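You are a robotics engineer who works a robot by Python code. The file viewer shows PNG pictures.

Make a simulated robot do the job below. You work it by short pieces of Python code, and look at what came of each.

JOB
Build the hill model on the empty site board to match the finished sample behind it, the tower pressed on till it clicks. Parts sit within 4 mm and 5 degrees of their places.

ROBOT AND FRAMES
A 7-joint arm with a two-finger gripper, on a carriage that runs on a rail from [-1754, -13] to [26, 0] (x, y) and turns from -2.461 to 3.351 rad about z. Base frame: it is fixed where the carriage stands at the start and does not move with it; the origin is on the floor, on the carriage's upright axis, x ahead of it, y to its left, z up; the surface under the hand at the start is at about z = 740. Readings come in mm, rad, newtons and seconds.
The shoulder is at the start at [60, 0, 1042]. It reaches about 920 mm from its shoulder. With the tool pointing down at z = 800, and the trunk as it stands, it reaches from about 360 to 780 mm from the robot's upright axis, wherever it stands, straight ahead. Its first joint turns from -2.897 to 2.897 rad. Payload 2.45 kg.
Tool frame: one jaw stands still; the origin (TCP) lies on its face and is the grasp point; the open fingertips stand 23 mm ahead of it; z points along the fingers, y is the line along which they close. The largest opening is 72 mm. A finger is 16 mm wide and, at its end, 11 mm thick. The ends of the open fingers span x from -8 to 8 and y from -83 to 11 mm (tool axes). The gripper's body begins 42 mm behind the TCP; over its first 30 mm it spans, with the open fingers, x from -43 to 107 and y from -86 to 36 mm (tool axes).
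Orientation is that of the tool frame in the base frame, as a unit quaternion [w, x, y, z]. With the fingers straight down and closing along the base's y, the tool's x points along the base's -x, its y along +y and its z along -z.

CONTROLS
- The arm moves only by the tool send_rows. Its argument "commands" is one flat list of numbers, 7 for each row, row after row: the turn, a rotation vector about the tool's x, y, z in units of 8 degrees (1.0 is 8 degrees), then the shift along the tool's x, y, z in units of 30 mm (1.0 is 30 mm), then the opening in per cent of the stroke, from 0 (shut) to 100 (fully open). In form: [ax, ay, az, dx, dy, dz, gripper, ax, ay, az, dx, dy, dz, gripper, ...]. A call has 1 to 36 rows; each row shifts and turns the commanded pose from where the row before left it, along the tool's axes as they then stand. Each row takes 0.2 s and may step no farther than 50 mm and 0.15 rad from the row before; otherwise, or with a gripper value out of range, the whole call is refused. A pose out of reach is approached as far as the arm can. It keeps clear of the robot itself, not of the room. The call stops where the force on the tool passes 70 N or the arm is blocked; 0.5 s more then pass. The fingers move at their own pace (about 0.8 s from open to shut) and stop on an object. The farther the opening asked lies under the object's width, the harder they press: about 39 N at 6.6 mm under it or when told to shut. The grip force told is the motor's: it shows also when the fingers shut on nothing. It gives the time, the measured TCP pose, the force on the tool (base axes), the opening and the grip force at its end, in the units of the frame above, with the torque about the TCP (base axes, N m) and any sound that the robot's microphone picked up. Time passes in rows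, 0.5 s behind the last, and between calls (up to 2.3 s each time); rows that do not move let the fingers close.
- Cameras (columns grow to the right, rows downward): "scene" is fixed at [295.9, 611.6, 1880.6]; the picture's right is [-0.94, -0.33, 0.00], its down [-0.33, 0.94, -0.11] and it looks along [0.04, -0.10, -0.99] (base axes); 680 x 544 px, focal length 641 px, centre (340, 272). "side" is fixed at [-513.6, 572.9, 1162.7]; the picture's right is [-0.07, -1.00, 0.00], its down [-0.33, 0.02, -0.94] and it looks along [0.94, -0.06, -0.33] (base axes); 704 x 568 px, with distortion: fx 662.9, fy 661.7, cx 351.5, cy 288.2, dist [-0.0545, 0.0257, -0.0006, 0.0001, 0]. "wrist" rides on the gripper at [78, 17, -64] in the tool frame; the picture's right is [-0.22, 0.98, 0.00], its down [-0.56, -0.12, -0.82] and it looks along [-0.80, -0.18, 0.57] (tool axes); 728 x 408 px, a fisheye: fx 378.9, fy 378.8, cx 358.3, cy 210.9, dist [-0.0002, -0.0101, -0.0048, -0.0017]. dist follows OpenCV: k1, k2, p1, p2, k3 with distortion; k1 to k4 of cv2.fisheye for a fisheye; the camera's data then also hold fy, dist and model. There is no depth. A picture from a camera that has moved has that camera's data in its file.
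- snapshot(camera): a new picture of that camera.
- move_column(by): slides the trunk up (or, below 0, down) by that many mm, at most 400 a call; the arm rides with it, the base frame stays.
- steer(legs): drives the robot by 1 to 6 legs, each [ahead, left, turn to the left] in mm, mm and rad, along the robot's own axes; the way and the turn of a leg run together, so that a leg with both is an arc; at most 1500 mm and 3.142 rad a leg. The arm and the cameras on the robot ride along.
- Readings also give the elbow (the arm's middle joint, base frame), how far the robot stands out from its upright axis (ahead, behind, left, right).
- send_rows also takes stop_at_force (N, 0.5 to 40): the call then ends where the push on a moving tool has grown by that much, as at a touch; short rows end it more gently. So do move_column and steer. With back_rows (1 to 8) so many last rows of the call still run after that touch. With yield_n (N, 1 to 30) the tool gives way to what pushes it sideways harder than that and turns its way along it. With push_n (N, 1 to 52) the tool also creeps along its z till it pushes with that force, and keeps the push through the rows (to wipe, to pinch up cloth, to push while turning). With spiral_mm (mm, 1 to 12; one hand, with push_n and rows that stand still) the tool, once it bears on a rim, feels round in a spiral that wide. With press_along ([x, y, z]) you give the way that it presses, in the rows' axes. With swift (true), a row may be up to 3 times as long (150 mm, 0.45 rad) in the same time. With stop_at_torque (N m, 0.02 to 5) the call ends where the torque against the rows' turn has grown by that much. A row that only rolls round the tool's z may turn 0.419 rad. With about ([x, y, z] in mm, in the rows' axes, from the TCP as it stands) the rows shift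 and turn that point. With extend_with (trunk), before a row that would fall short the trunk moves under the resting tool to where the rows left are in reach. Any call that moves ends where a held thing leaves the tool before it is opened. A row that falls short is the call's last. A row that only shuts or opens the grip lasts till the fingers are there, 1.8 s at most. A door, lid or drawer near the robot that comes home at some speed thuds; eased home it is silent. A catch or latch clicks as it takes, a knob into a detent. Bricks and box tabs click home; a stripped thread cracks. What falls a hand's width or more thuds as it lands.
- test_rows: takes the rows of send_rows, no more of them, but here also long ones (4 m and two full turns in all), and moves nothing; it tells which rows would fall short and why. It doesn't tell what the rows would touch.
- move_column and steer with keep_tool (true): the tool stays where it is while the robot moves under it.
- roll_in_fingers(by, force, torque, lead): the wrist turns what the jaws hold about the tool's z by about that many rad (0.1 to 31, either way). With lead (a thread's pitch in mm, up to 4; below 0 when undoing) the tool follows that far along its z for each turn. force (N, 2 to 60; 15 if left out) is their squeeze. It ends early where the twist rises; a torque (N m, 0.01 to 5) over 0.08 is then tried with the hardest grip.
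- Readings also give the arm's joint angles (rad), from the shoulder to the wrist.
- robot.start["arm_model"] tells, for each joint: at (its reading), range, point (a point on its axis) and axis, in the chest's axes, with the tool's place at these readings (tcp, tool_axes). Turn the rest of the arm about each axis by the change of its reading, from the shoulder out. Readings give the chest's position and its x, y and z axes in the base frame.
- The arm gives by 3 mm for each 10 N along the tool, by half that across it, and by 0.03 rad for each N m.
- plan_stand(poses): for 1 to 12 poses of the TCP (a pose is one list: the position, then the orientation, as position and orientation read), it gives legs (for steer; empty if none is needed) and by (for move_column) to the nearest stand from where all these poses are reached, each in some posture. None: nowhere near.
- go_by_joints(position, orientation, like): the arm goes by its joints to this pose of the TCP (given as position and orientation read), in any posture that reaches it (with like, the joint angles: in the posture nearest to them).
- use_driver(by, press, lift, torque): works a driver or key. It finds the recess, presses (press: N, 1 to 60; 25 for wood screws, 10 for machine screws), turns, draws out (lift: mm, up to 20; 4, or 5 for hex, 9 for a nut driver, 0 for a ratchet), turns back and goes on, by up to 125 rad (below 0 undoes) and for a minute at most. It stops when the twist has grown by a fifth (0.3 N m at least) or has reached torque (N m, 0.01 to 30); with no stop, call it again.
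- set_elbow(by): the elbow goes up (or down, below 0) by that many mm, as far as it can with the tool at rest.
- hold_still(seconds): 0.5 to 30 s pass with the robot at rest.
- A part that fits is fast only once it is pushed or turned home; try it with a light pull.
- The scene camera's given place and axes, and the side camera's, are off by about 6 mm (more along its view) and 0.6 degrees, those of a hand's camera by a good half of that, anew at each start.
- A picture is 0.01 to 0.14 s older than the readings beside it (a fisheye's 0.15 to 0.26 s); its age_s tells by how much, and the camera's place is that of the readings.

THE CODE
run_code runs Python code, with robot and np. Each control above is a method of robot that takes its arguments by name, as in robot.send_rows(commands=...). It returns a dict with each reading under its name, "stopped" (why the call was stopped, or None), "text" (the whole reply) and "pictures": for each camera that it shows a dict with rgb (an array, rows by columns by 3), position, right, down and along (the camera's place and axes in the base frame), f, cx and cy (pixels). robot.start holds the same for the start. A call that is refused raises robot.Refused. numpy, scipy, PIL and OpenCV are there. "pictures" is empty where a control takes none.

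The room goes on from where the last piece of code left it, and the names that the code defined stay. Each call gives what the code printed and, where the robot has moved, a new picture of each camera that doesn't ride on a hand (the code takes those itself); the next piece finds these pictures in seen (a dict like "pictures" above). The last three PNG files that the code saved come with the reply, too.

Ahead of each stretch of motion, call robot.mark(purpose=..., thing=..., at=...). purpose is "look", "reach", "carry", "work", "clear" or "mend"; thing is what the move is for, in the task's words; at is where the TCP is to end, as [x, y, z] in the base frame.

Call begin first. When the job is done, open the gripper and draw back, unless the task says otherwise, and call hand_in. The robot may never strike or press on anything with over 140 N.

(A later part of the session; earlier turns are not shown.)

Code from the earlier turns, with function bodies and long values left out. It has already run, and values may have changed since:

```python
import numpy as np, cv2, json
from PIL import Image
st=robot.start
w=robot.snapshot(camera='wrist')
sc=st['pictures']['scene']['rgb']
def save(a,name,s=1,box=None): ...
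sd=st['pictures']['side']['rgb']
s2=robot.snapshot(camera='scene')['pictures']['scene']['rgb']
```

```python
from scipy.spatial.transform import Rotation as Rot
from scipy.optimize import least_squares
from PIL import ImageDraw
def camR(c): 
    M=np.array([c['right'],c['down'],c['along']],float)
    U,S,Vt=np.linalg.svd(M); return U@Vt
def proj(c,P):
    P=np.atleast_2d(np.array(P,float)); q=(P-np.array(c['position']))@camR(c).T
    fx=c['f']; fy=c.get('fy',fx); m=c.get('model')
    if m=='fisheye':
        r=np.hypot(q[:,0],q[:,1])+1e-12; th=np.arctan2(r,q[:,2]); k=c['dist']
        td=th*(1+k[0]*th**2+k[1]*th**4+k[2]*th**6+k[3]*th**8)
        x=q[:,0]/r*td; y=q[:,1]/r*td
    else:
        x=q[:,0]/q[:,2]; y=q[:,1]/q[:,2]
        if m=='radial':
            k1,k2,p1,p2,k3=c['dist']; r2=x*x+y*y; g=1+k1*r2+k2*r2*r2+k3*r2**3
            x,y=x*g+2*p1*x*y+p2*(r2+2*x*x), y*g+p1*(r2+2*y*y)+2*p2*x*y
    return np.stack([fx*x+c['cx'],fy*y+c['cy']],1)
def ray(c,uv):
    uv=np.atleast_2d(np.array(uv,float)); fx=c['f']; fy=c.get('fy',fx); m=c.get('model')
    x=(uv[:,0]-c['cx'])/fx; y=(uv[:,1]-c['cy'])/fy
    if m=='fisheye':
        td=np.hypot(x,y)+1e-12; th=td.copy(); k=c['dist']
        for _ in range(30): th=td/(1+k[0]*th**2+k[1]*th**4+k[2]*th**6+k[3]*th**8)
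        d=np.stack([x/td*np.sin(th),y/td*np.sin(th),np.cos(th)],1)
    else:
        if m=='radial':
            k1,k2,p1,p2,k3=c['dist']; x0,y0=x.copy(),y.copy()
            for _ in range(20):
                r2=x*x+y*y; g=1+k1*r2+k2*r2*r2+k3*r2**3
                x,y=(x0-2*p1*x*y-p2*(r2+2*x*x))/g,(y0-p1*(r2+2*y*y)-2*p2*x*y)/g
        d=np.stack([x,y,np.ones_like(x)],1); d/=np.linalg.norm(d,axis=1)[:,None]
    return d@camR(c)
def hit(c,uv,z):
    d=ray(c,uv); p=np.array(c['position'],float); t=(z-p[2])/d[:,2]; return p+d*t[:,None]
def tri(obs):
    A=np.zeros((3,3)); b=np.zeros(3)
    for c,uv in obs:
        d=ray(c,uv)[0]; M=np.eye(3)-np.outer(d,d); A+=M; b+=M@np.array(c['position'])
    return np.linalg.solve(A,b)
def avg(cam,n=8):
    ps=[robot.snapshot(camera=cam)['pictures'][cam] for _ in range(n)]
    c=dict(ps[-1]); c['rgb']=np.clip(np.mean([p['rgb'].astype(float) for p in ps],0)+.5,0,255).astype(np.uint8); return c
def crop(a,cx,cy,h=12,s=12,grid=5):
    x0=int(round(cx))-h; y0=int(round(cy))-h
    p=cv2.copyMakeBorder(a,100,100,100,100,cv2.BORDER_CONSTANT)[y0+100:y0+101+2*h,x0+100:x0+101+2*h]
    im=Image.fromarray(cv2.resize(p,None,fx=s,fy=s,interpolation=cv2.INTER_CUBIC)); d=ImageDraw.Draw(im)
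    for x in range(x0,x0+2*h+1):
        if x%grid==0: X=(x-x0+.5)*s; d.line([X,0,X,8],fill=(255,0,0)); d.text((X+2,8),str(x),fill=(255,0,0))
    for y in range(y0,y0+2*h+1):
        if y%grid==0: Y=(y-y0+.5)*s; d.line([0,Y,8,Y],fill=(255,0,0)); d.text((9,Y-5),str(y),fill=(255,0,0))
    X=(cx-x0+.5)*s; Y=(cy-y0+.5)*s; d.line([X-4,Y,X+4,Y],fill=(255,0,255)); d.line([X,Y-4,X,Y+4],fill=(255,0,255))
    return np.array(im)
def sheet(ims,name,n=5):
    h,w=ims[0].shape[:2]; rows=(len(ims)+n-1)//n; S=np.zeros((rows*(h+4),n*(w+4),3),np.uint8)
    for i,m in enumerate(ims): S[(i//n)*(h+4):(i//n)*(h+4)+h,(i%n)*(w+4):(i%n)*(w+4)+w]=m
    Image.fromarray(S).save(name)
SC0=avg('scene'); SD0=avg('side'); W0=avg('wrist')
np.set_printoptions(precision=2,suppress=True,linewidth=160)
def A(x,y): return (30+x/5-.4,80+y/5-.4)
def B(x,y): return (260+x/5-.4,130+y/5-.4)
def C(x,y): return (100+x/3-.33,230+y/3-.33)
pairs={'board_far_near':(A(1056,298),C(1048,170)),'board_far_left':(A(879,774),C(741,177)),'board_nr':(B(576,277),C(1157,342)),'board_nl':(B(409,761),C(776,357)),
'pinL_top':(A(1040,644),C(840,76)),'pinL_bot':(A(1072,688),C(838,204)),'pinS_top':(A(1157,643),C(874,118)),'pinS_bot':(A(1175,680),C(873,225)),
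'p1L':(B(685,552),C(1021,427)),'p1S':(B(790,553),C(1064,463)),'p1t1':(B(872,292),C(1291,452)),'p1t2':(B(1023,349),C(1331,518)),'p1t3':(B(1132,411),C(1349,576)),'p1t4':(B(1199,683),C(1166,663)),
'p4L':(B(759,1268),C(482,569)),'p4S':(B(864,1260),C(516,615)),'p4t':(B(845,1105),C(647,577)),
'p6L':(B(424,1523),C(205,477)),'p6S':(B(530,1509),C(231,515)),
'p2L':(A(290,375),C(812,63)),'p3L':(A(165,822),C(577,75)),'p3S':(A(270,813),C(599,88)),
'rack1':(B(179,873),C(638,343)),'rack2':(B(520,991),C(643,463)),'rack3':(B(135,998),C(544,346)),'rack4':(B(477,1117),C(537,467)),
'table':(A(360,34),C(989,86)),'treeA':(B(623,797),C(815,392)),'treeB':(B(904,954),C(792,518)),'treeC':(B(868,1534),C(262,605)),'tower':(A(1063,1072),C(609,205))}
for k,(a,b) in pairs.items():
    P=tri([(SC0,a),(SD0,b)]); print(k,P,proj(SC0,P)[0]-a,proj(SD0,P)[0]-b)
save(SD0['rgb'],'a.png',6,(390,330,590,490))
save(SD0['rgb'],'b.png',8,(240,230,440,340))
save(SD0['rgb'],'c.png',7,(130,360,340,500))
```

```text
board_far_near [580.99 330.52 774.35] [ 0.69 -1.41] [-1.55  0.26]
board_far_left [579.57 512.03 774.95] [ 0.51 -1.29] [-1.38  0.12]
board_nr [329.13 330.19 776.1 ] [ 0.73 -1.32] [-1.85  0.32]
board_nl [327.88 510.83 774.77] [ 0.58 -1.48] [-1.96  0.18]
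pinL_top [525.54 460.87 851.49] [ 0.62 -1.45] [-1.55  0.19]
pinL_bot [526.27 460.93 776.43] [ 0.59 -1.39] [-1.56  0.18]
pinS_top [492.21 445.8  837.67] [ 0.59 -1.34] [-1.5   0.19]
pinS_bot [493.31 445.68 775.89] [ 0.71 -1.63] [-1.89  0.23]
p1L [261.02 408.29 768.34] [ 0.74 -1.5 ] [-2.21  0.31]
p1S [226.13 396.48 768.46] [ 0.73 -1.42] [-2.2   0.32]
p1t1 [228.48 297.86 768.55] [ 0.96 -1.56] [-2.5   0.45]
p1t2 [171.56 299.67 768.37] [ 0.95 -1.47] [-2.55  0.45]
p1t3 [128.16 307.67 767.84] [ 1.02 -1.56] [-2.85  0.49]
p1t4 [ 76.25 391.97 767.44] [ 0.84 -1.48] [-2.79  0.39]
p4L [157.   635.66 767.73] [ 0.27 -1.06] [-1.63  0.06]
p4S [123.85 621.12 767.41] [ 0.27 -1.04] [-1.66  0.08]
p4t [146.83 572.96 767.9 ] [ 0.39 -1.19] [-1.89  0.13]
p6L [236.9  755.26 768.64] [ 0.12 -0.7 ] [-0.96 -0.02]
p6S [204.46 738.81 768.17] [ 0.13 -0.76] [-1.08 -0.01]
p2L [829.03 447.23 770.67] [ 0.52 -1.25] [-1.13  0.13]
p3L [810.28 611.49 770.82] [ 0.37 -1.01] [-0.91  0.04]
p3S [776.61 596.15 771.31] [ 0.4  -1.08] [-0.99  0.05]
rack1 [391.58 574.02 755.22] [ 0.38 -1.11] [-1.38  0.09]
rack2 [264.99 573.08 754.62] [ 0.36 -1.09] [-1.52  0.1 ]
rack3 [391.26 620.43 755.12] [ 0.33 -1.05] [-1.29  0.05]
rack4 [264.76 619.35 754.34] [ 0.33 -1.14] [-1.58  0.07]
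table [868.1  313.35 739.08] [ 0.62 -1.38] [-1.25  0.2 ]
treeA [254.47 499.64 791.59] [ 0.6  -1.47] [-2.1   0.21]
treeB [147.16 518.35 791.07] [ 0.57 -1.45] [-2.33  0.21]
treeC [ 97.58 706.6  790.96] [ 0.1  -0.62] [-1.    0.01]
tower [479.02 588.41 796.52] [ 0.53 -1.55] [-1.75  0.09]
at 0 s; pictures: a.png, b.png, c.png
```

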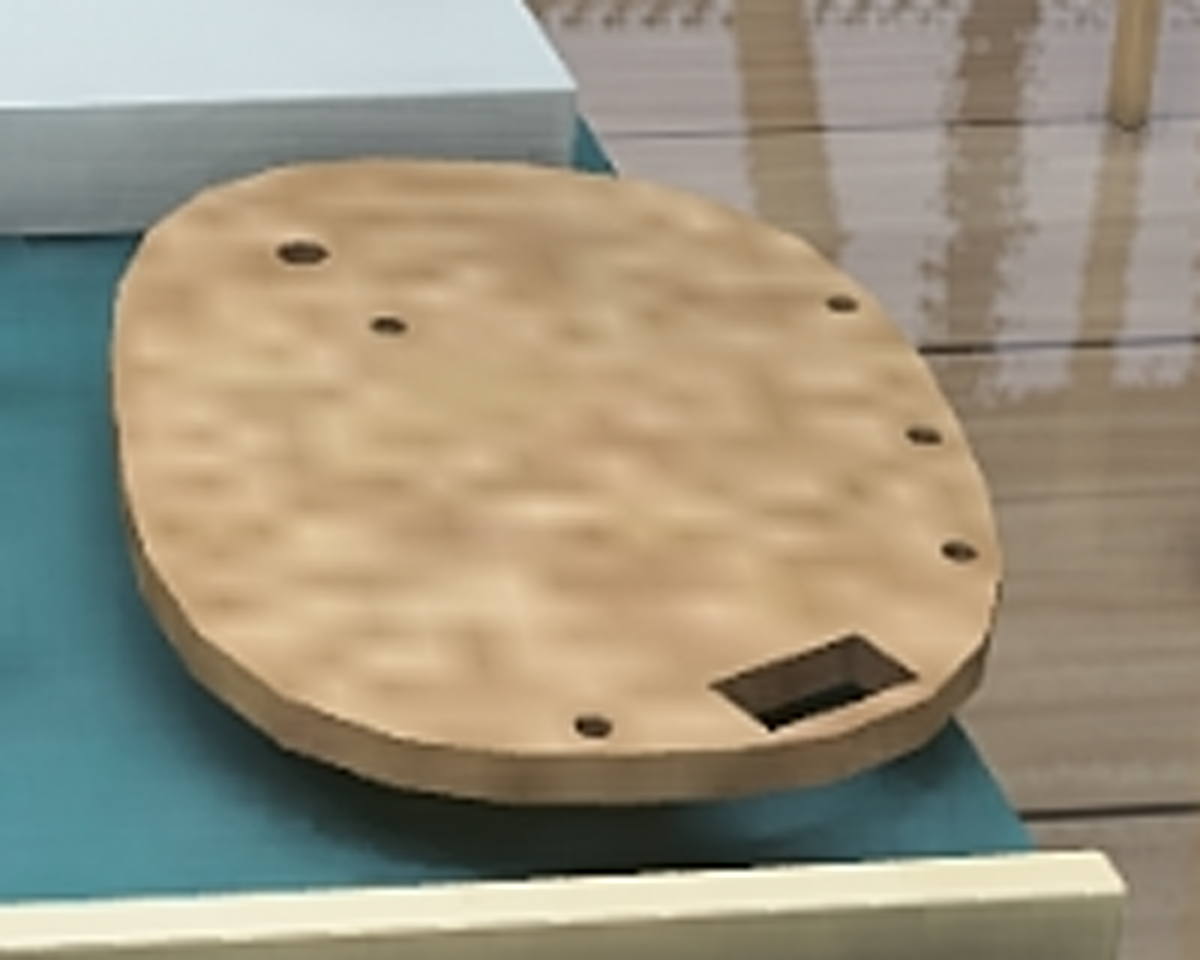

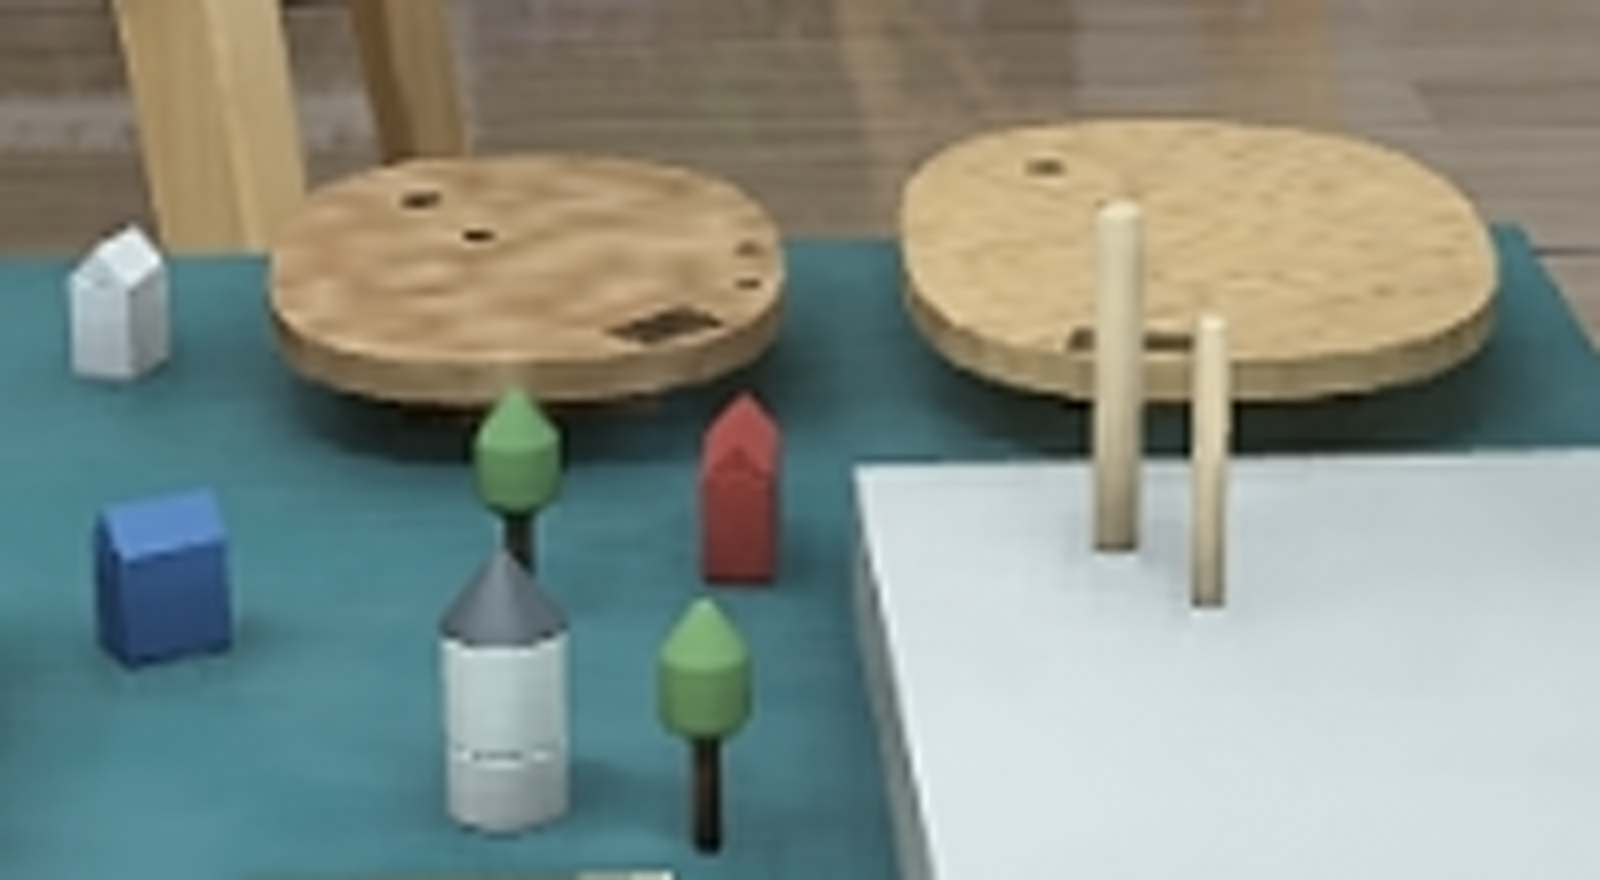

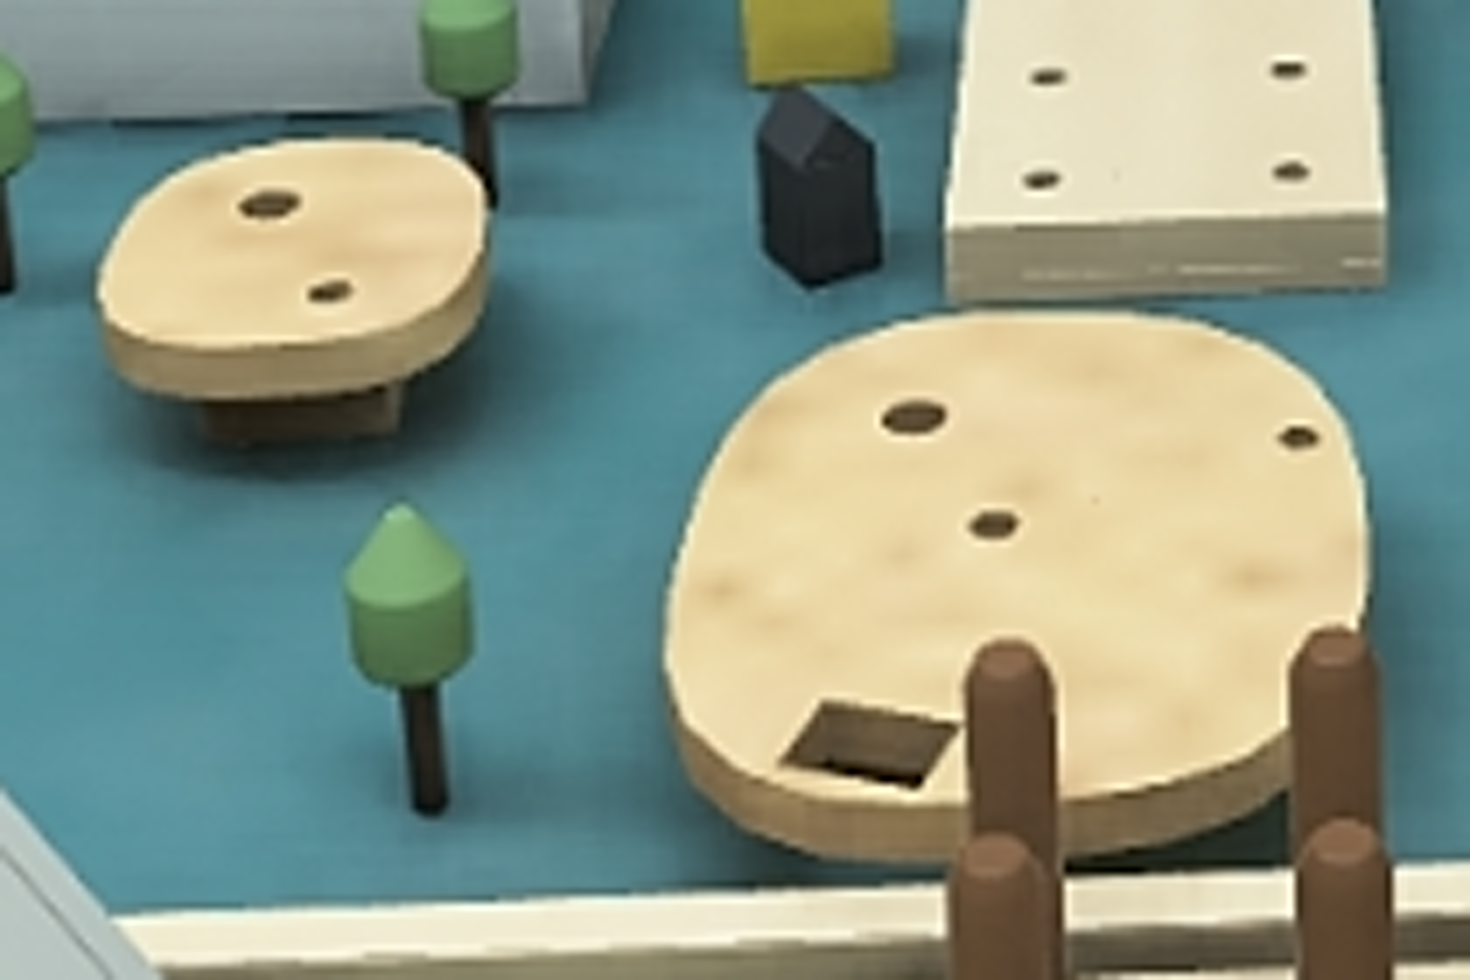

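```python
def ortho(c,x0,x1,y0,y1,z,s=4,grid=20):
    # picture: right = +x, up = +y
    xs=np.arange(x0,x1,1/s)+.5/s; ys=np.arange(y1,y0,-1/s)-.5/s
    X,Y=np.meshgrid(xs,ys); uv=proj(c,np.stack([X.ravel(),Y.ravel(),np.full(X.size,z)],1)).astype(np.float32)
    o=cv2.remap(c['rgb'],uv[:,0].reshape(X.shape),uv[:,1].reshape(X.shape),cv2.INTER_CUBIC)
    im=Image.fromarray(o); d=ImageDraw.Draw(im)
    if grid:
        for x in range(int(np.ceil(x0/grid))*grid,int(x1),grid):
            d.line([(x-x0)*s,0,(x-x0)*s,8],fill=(255,0,0)); d.text(((x-x0)*s+2,8),str(x),fill=(255,0,0))
        for y in range(int(np.ceil(y0/grid))*grid,int(y1),grid):
            d.line([0,(y1-y)*s,8,(y1-y)*s],fill=(255,0,0)); d.text((9,(y1-y)*s-5),str(y),fill=(255,0,0))
    return np.array(im)
Image.fromarray(ortho(SC0,-100,950,200,950,769,1.6,50)).save('a.png')
def qwxyz(R): q=Rot.from_matrix(R).as_quat(); return [float(q[3]),float(q[0]),float(q[1]),float(q[2])]
def Rq(q): return Rot.from_quat([q[1],q[2],q[3],q[0]]).as_matrix()
items={'white':(74,294),'blue':(181,318),'red':(182,241),'P5':(91,362),'P5pocket':(111,353),'P3pocket':(134,233),'P2pocket':(167,178),'tree_far':(134,381),'tree2':(186,272),'P6':(353,433),'treeD':(319,463),'yellow':(302,364),'black':(348,376)}
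for k,uv in items.items():
    P=hit(SC0,uv,765)[0]; d=np.hypot(P[0]-26,P[1])
    out=[]
    for tilt in (0,30,45,60,75,90):
        a=np.arctan2(P[1],P[0]-26); t=np.radians(tilt)
        z=np.array([np.cos(a)*np.sin(t),np.sin(a)*np.sin(t),-np.cos(t)]); y=np.array([np.sin(a),-np.cos(a),0]); x=np.cross(y,z)
        try:
            r=robot.plan_stand(poses=[[float(v) for v in P]+qwxyz(np.stack([x,y,z],1))])
            out.append((tilt,{a:b for a,b in r.items() if a not in('text','pictures','stopped')}))
        except Exception as e: out.append((tilt,str(e)))
    print(k,P,round(d)); 
    for o in out: print('   ',o)
```

```text
white [760.87 688.47 765.  ] 1007
    (0, {'legs': None, 'by': None})
    (30, {'legs': None, 'by': None})
    (45, {'legs': None, 'by': None})
    (60, {'legs': None, 'by': None})
    (75, {'legs': None, 'by': None})
    (90, {'legs': None, 'by': None})
blue [569.92 665.23 765.  ] 859
    (0, {'legs': None, 'by': None})
    (30, {'legs': None, 'by': None})
    (45, {'legs': [[23.2, 0.2, 0.0], [0.0, 0.0, 0.262]], 'by': -100.0})
    (60, {'legs': [[23.2, 0.2, 0.0]], 'by': -100.0})
    (75, {'legs': [[23.2, 0.2, 0.0]], 'by': -200.0})
    (90, {'legs': [[23.2, 0.2, 0.0]], 'by': -200.0})
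red [616.8  538.32 765.  ] 799
    (0, {'legs': None, 'by': None})
    (30, {'legs': [[23.2, 0.2, 0.0]], 'by': -100.0})
    (45, {'legs': [[23.2, 0.2, 0.0]], 'by': -100.0})
    (60, {'legs': [[23.2, 0.2, 0.0]], 'by': -100.0})
    (75, {'legs': [[23.2, 0.2, 0.0]], 'by': -200.0})
    (90, {'legs': [[23.2, 0.2, 0.0]], 'by': -200.0})
P5 [689.06 787.73 765.  ] 1030
    (0, {'legs': None, 'by': None})
    (30, {'legs': None, 'by': None})
    (45, {'legs': None, 'by': None})
    (60, {'legs': None, 'by': None})
    (75, {'legs': None, 'by': None})
    (90, {'legs': None, 'by': None})
P5pocket [662.24 761.9  765.  ] 993
    (0, {'legs': None, 'by': None})
    (30, {'legs': None, 'by': None})
    (45, {'legs': None, 'by': None})
    (60, {'legs': None, 'by': None})
    (75, {'legs': None, 'by': None})
    (90, {'legs': None, 'by': None})
P3pocket [701.67 553.23 765.  ] 873
    (0, {'legs': None, 'by': None})
    (30, {'legs': None, 'by': None})
    (45, {'legs': [[23.2, 0.2, 0.0], [0.0, 0.0, 0.262]], 'by': -100.0})
    (60, {'legs': [[23.2, 0.2, 0.0]], 'by': -100.0})
    (75, {'legs': [[23.2, 0.2, 0.0]], 'by': -200.0})
    (90, {'legs': [[23.2, 0.2, 0.0]], 'by': -200.0})
P2pocket [682.62 441.38 765.  ] 791
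    (0, {'legs': None, 'by': None})
    (30, {'legs': [[23.2, 0.2, 0.0]], 'by': -100.0})
    (45, {'legs': [[23.2, 0.2, 0.0]], 'by': -100.0})
    (60, {'legs': [[23.2, 0.2, 0.0]], 'by': -200.0})
    (75, {'legs': [[23.2, 0.2, 0.0]], 'by': -100.0})
    (90, {'legs': [[23.2, 0.2, 0.0]], 'by': -100.0})
tree_far [607.3  793.12 765.  ] 983
    (0, {'legs': None, 'by': None})
    (30, {'legs': None, 'by': None})
    (45, {'legs': None, 'by': None})
    (60, {'legs': None, 'by': None})
    (75, {'legs': None, 'by': None})
    (90, {'legs': None, 'by': None})
tree2 [590.51 587.24 765.  ] 815
    (0, {'legs': None, 'by': None})
    (30, {'legs': [[23.2, 0.2, 0.0]], 'by': -100.0})
    (45, {'legs': [[23.2, 0.2, 0.0]], 'by': -100.0})
    (60, {'legs': [[23.2, 0.2, 0.0]], 'by': -100.0})
    (75, {'legs': [[23.2, 0.2, 0.0]], 'by': -200.0})
    (90, {'legs': [[23.2, 0.2, 0.0]], 'by': -200.0})
P6 [223.35 750.12 765.  ] 776
    (0, {'legs': None, 'by': None})
    (30, {'legs': [[23.2, 0.2, 0.0], [0.0, 0.0, 0.524]], 'by': -100.0})
    (45, {'legs': [[23.2, 0.2, 0.0], [0.0, 0.0, 0.524]], 'by': -100.0})
    (60, {'legs': [[23.2, 0.2, 0.0], [0.0, 0.0, 0.262]], 'by': -100.0})
    (75, {'legs': [[23.2, 0.2, 0.0]], 'by': -200.0})
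    (90, {'legs': [[23.2, 0.2, 0.0]], 'by': -200.0})
treeD [261.2  816.36 765.  ] 850
    (0, {'legs': None, 'by': None})
    (30, {'legs': None, 'by': None})
    (45, {'legs': [[23.2, 0.2, 0.0], [0.0, 0.0, 0.262]], 'by': -100.0})
    (60, {'legs': [[23.2, 0.2, 0.0], [0.0, 0.0, 0.262]], 'by': -100.0})
    (75, {'legs': [[23.2, 0.2, 0.0], [0.0, 0.0, 0.524]], 'by': -200.0})
    (90, {'legs': [[23.2, 0.2, 0.0], [0.0, 0.0, 0.262]], 'by': -200.0})
yellow [344.86 669.56 765.  ] 742
    (0, {'legs': [[23.2, 0.2, 0.0], [0.0, 0.0, 0.524]], 'by': -100.0})
    (30, {'legs': [[23.2, 0.2, 0.0], [0.0, 0.0, 0.262]], 'by': -100.0})
    (45, {'legs': [[23.2, 0.2, 0.0]], 'by': -100.0})
    (60, {'legs': [], 'by': -100.0})
    (75, {'legs': [], 'by': -100.0})
    (90, {'legs': [], 'by': -100.0})
black [263.3  662.39 765.  ] 704
    (0, {'legs': [[23.2, 0.2, 0.0], [0.0, 0.0, 0.262]], 'by': -100.0})
    (30, {'legs': [[23.2, 0.2, 0.0]], 'by': -100.0})
    (45, {'legs': [], 'by': 0.0})
    (60, {'legs': [], 'by': 0.0})
    (75, {'legs': [], 'by': 0.0})
    (90, {'legs': [], 'by': 0.0})
at 0 s; pictures: scene, side, a.png
```

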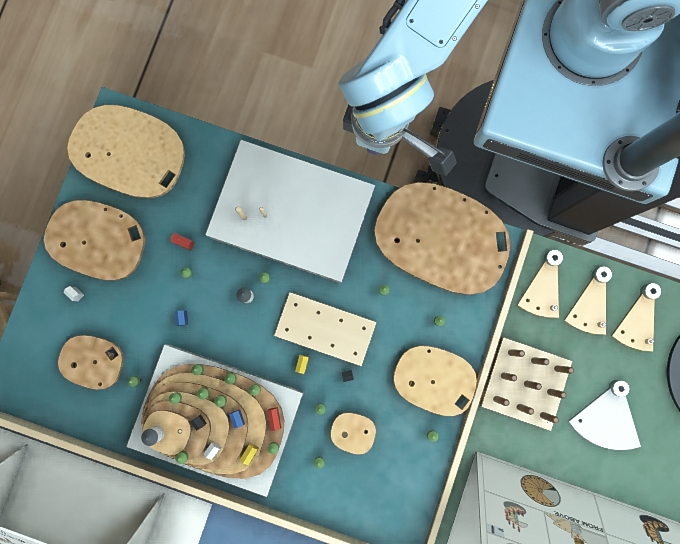

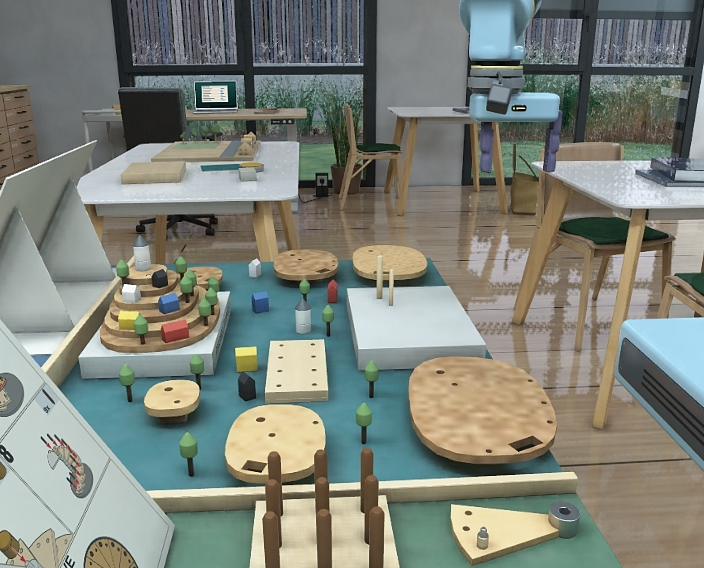

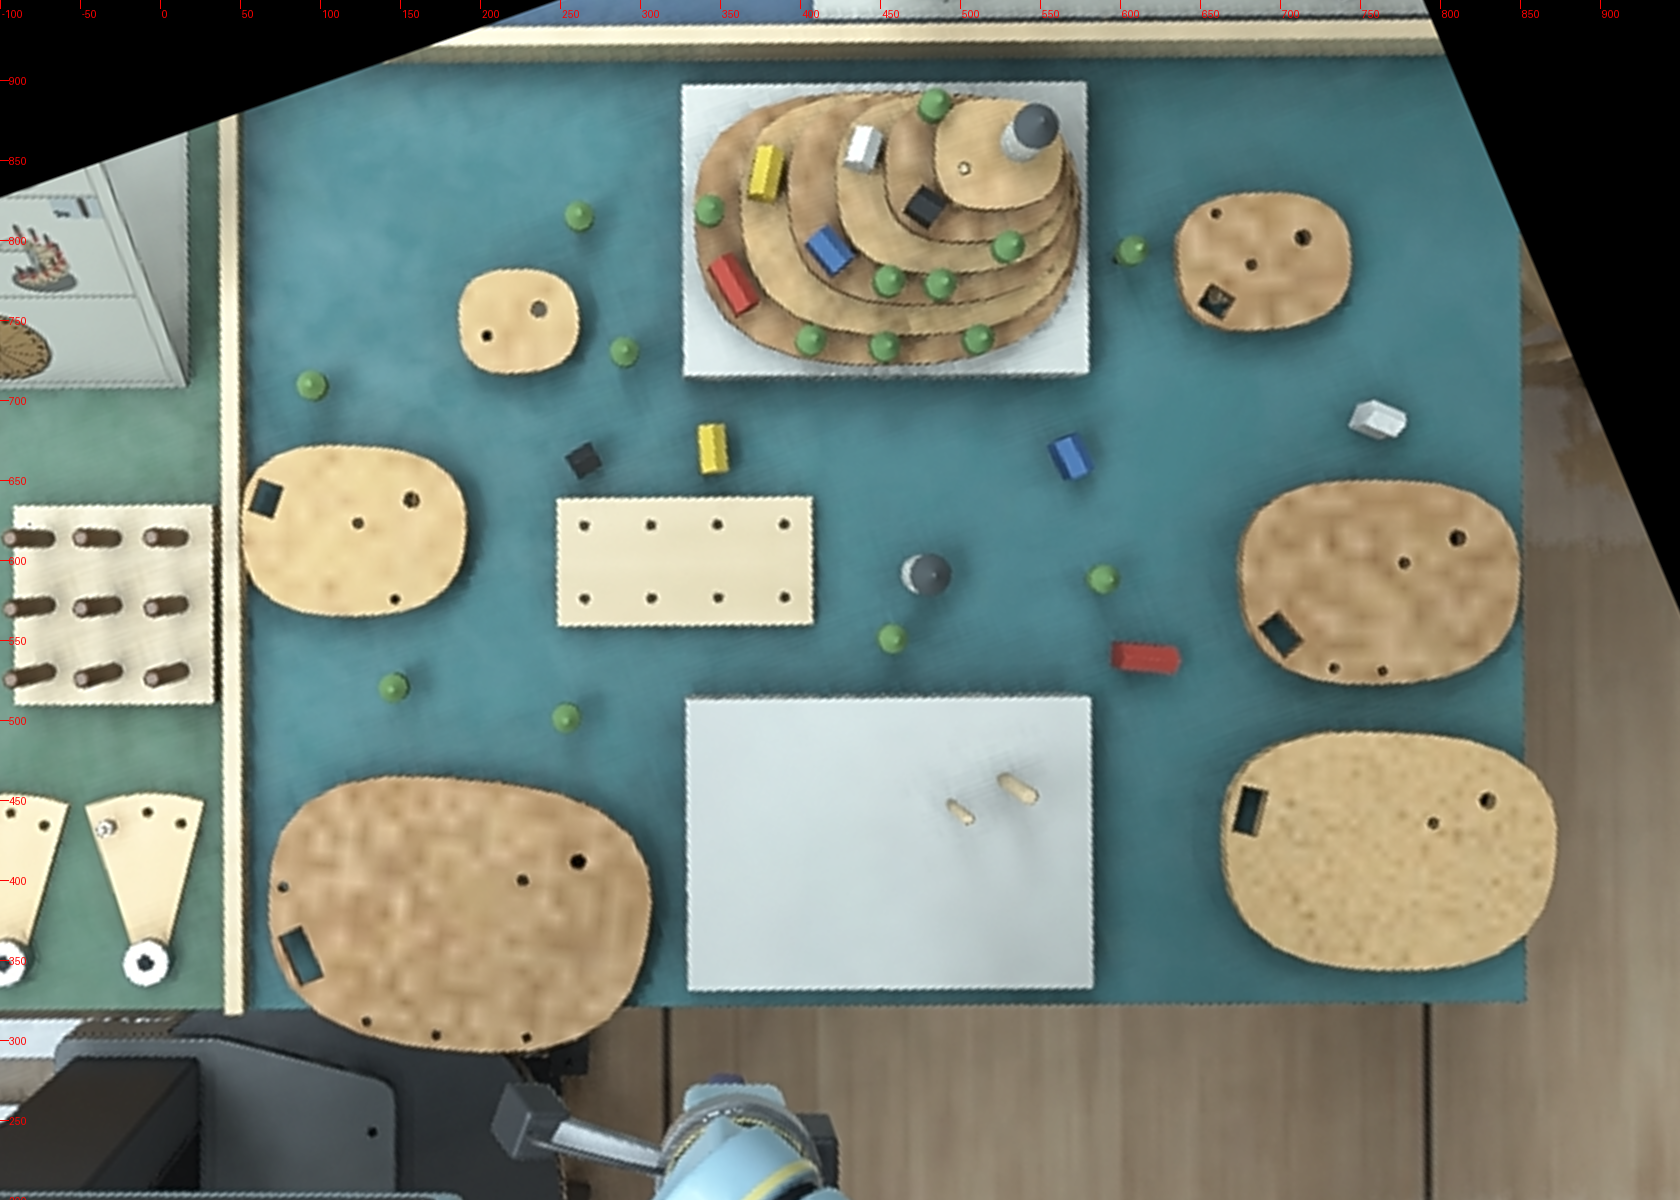

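```python
AM=st['arm_model']; q0=np.array(AM['at']); JP=np.array(AM['point']); JA=np.array(AM['axis'],float); JA/=np.linalg.norm(JA,axis=1)[:,None]
JR=np.array(AM['range']); T0p=np.array(AM['tcp']); T0R=np.array(AM['tool_axes']).T
U,S,Vt=np.linalg.svd(T0R); T0R=U@Vt
def fk(q,pts=False):
    R=np.eye(3); t=np.zeros(3); P=[]; Ax=[]
    for i in range(7):
        P.append(R@JP[i]+t); Ax.append(R@JA[i])
        Ri=Rot.from_rotvec(JA[i]*(q[i]-q0[i])).as_matrix()
        t=t+R@(JP[i]-Ri@JP[i]); R=R@Ri
    if pts: return R@T0p+t,R@T0R,np.array(P),np.array(Ax)
    return R@T0p+t,R@T0R
for q4 in (0.035,0.1,0.15,0.2,0.25,0.3,0.4,0.5,0.6,0.8):
    q=q0.copy(); q[3]=q4; p,R,P,Ax=fk(q,True); print(q4,np.linalg.norm(P[5]-P[1]),np.linalg.norm(p-P[5]))
p,R,P,Ax=fk(np.zeros(7),True); print(p,R,P,Ax,sep='\n')
save(SC0['rgb'],'a.png',4,(320,0,680,260))
save(SD0['rgb'],'b.png',6,(440,0,600,190))
save(W0['rgb'],'c.png',4,(350,0,728,260))
r=robot.test_rows(commands=[0,0,0,-10,10,5,100]); print(r['text']); print(r.keys())
```

```text
0.035 731.1434701232799 181.60002753303752
0.1 732.8394443572514 181.60002753303763
0.15 733.623946825093 181.60002753303758
0.2 733.9556109071787 181.60002753303752
0.25 733.8342216614582 181.60002753303755
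0.3 733.2598577552379 181.60002753303755
0.4 730.7539883839311 181.6000275330375
0.5 726.4445003758774 181.60002753303755
0.6 720.3425756105981 181.60002753303755
0.8 702.8294599528618 181.60002753303752
[ 60.05   0.07 911.51]
[[ 1. -0.  0.]
 [ 0.  1.  0.]
 [-0. -0.  1.]]
[[  60.      0.   -168.4 ]
 [  60.      0.      0.  ]
 [  60.03   -0.02  121.79]
 [  98.37    0.02  405.88]
 [  60.09    0.01  509.56]
 [  60.13    0.09  729.91]
 [  60.07    0.12  799.91]]
[[ 0.    0.   -1.  ]
 [-0.    1.    0.  ]
 [ 0.    0.    1.  ]
 [ 0.    1.    0.  ]
 [ 0.    0.    1.  ]
 [ 0.    0.87  0.5 ]
 [ 0.    0.    1.  ]]
would fall short: row 1 (row 1: the arm is stretched; short by 137.0 mm and 0.0 rad; no clear posture reaches the last pose from here; with extend_with the robot looks for a place from which the rows are in reach)
dict_keys(['stopped', 'text', 'would fall short', 'pictures'])
at 0 s; pictures: scene, side, a.png, b.png, c.png
```

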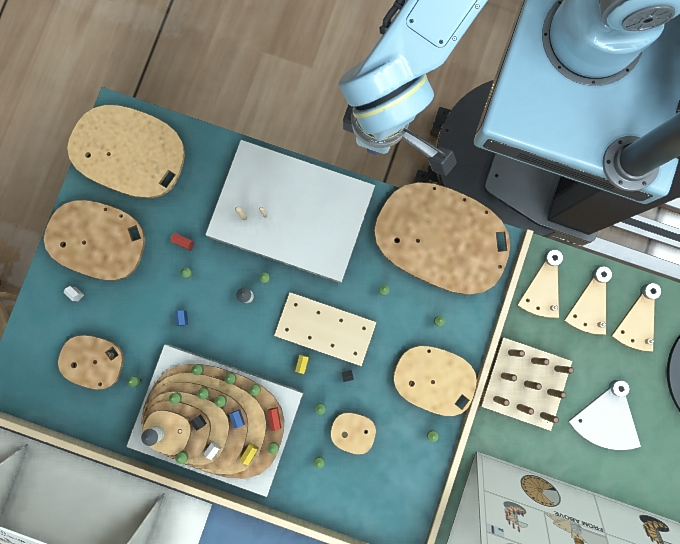

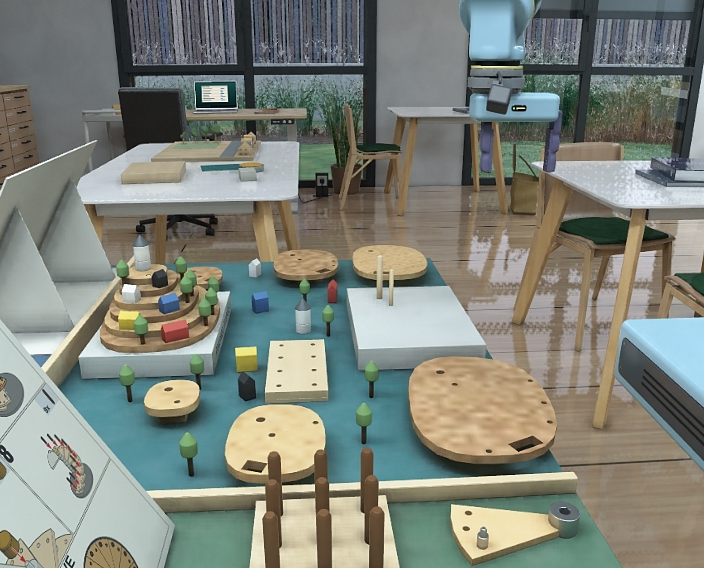

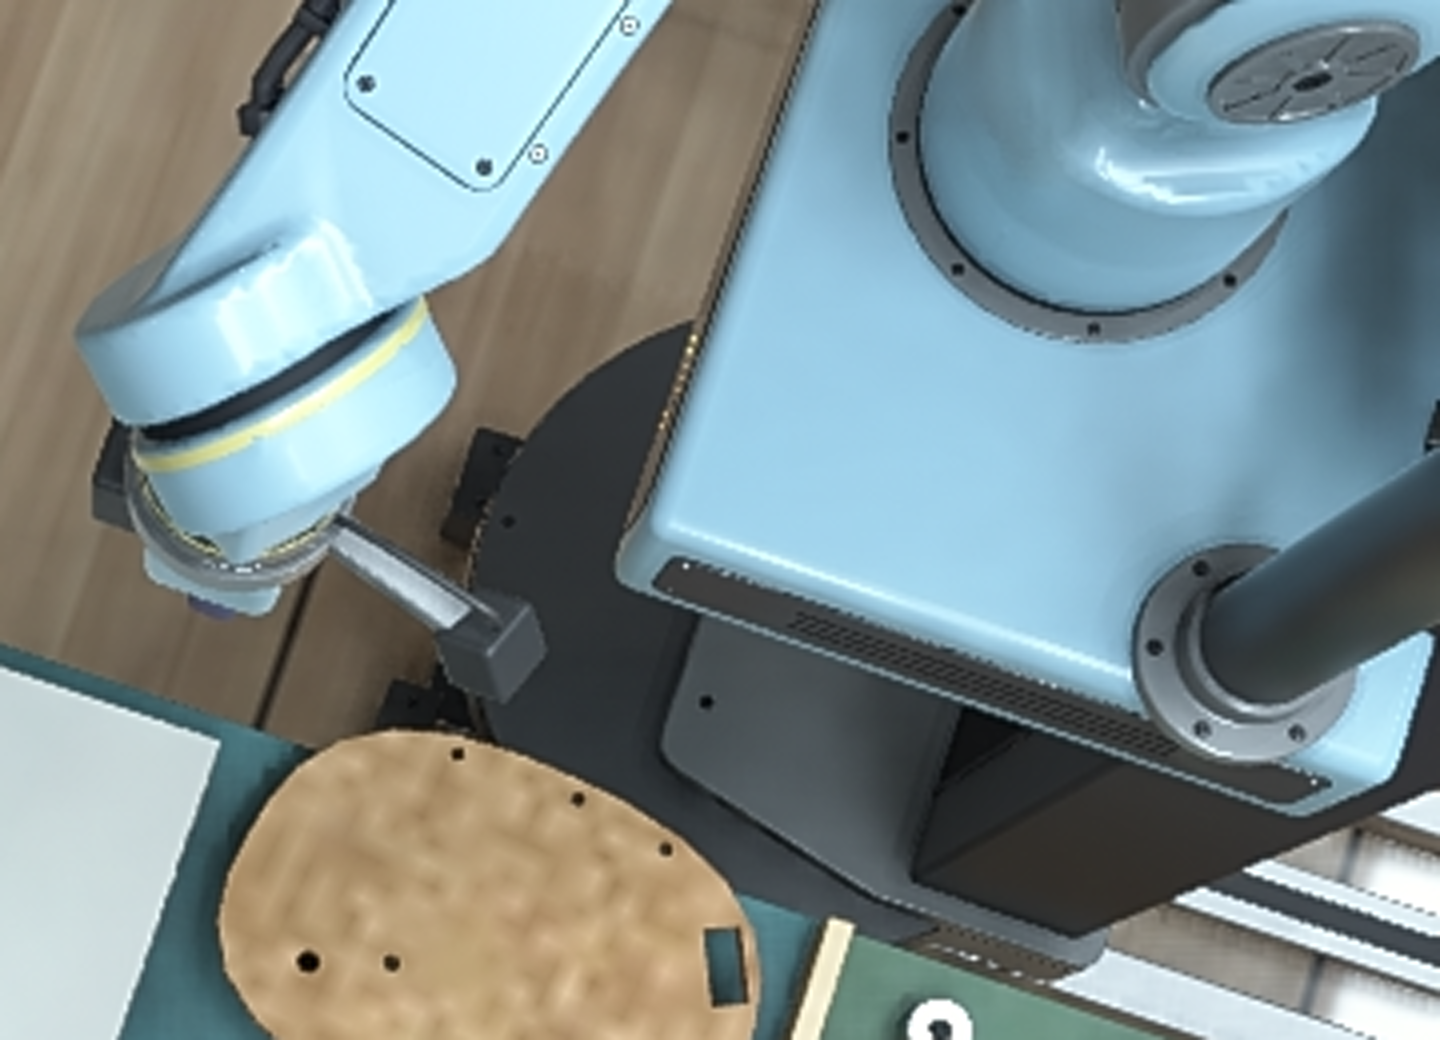

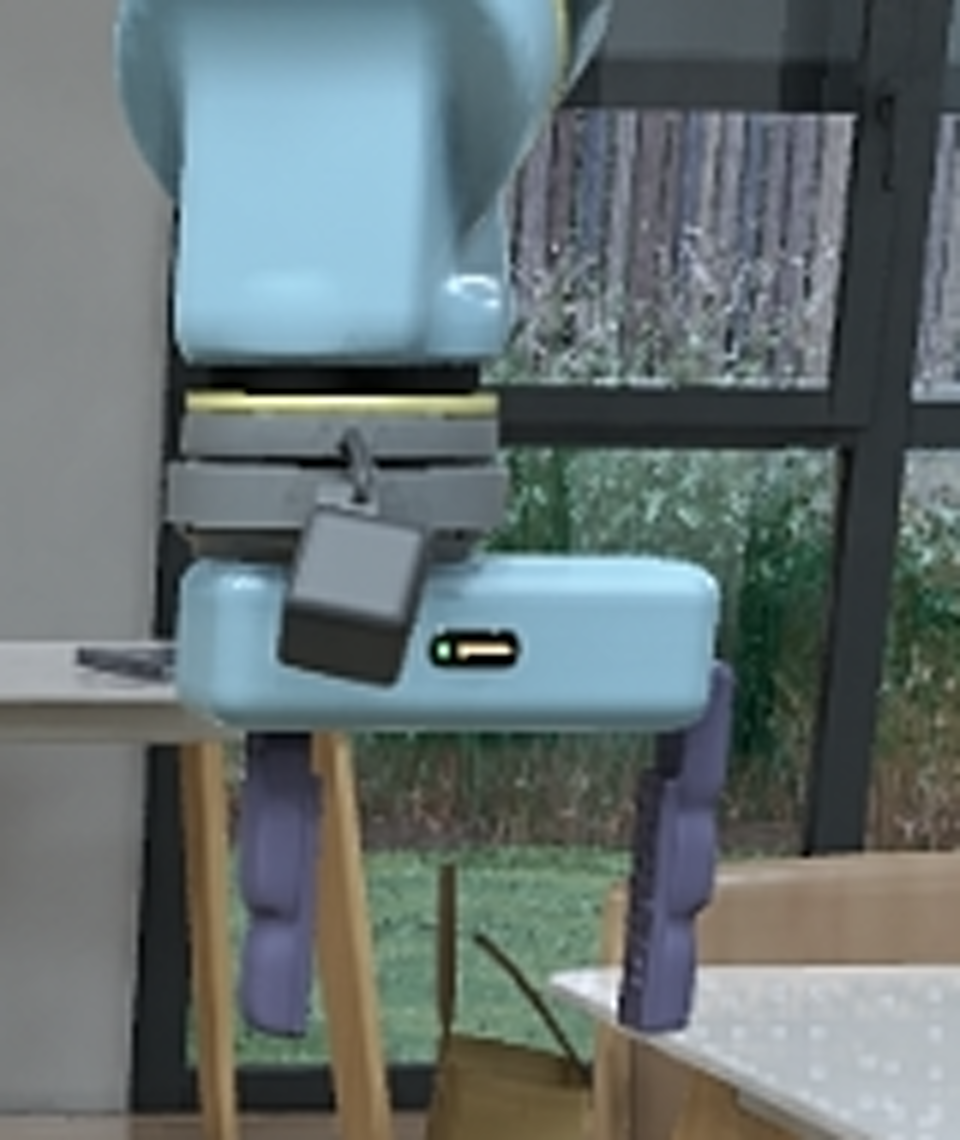

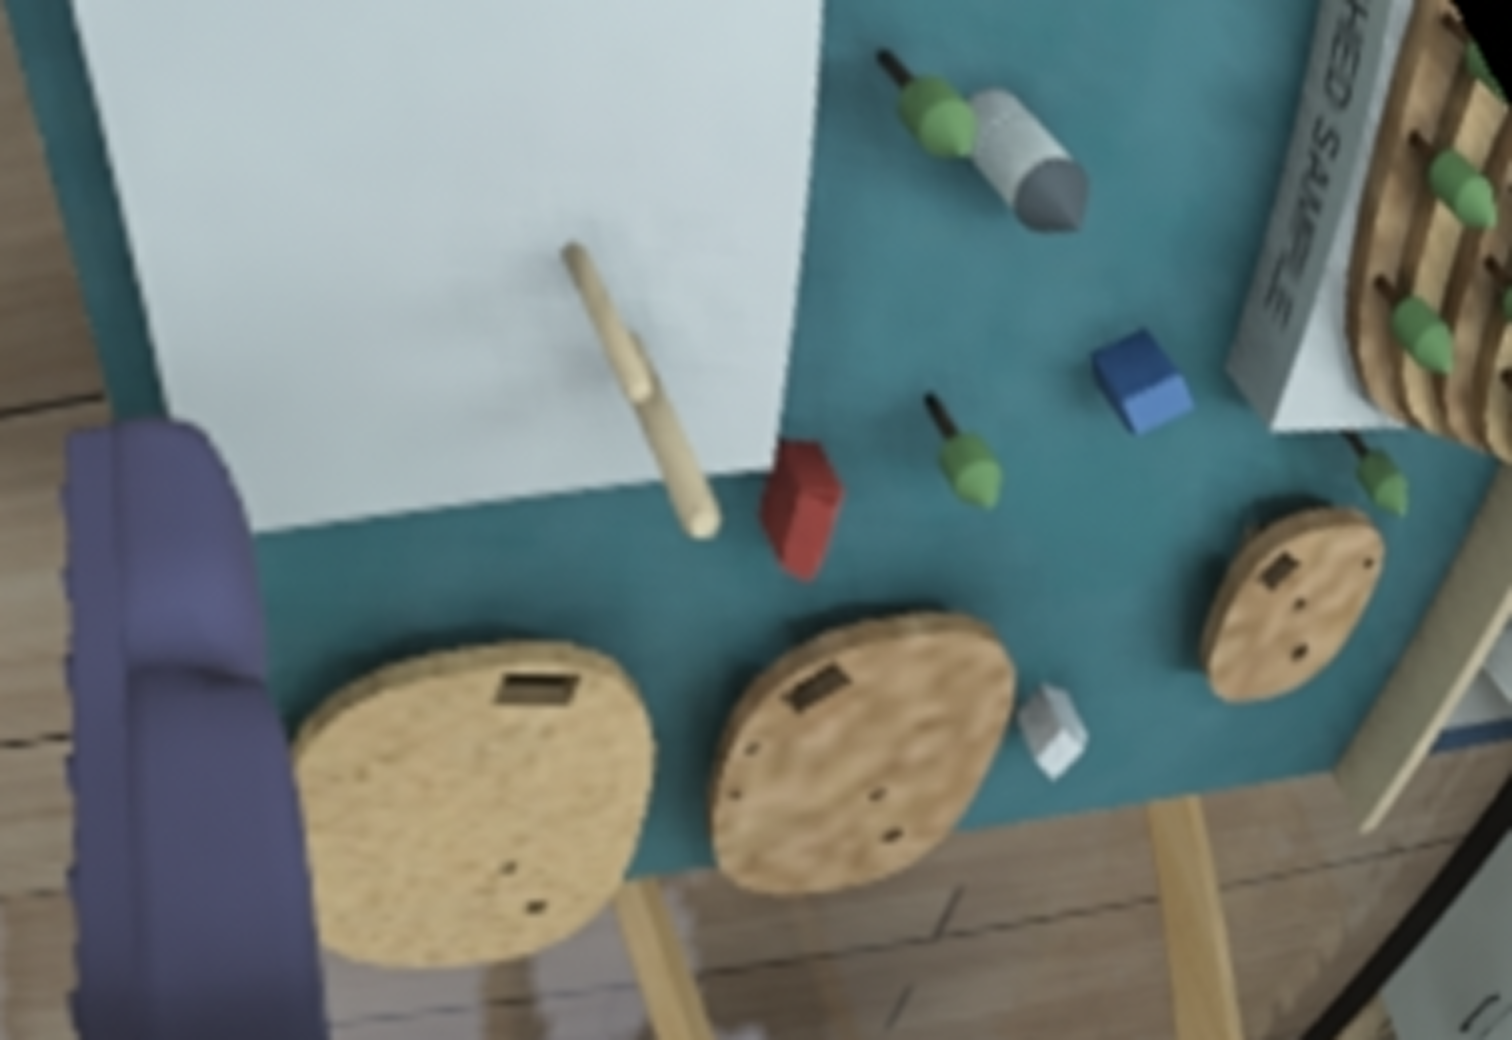

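```python
p_now=np.array(st['position']); R_now=Rq(st['orientation'])
def rowsto(p0,R0,p1,R1,g):
    rv=Rot.from_matrix(R0.T@R1).as_rotvec(); d=R0.T@(np.array(p1)-p0)
    return [*(np.degrees(rv)/8),*(d/30),g]
sh=np.array([60,0,1041.4])
for L in (690,700,705,710,715,720,724,728,732,740):
    w=sh+L*np.array([np.cos(.8),np.sin(.8),0]); p=w-np.array([0,0,181.6])
    r=robot.test_rows(commands=[float(v) for v in rowsto(p_now,R_now,p,R_now,100)]); print(L,r['text'][:200])
for tilt in (0,70):
  for D in np.arange(700,740,4):
    a=np.radians(50); t=np.radians(tilt)
    z=np.array([np.cos(a)*np.sin(t),np.sin(a)*np.sin(t),-np.cos(t)]); y=np.array([np.sin(a),-np.cos(a),0]); x=np.cross(y,z)
    w=np.array([26+(60+D)*np.cos(a),(60+D)*np.sin(a),941.4]); P=w+181.6*z
    r=robot.plan_stand(poses=[[float(v) for v in P]+qwxyz(np.stack([x,y,z],1))]); print(tilt,D,r['legs'],r['by'])
```

```text
690 every row is in reach
700 every row is in reach
705 every row is in reach
710 every row is in reach
715 every row is in reach
720 every row is in reach
724 every row is in reach
728 every row is in reach
732 every row is in reach
740 would fall short: row 1 (row 1: the arm is stretched; short by 7.0 mm and 0.0 rad; no clear posture reaches the last pose from here; it does with the tool turned by [0.524, 0.0, 0.0] rad about the bas
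0 700 None None
0 704 None None
0 708 None None
0 712 None None
0 716 None None
0 720 None None
0 724 None None
0 728 None None
0 732 None None
0 736 None None
70 700 None None
70 704 None None
70 708 None None
70 712 None None
70 716 None None
70 720 None None
70 724 None None
70 728 None None
70 732 None None
70 736 None None
at 0 s; pictures: scene, side
```

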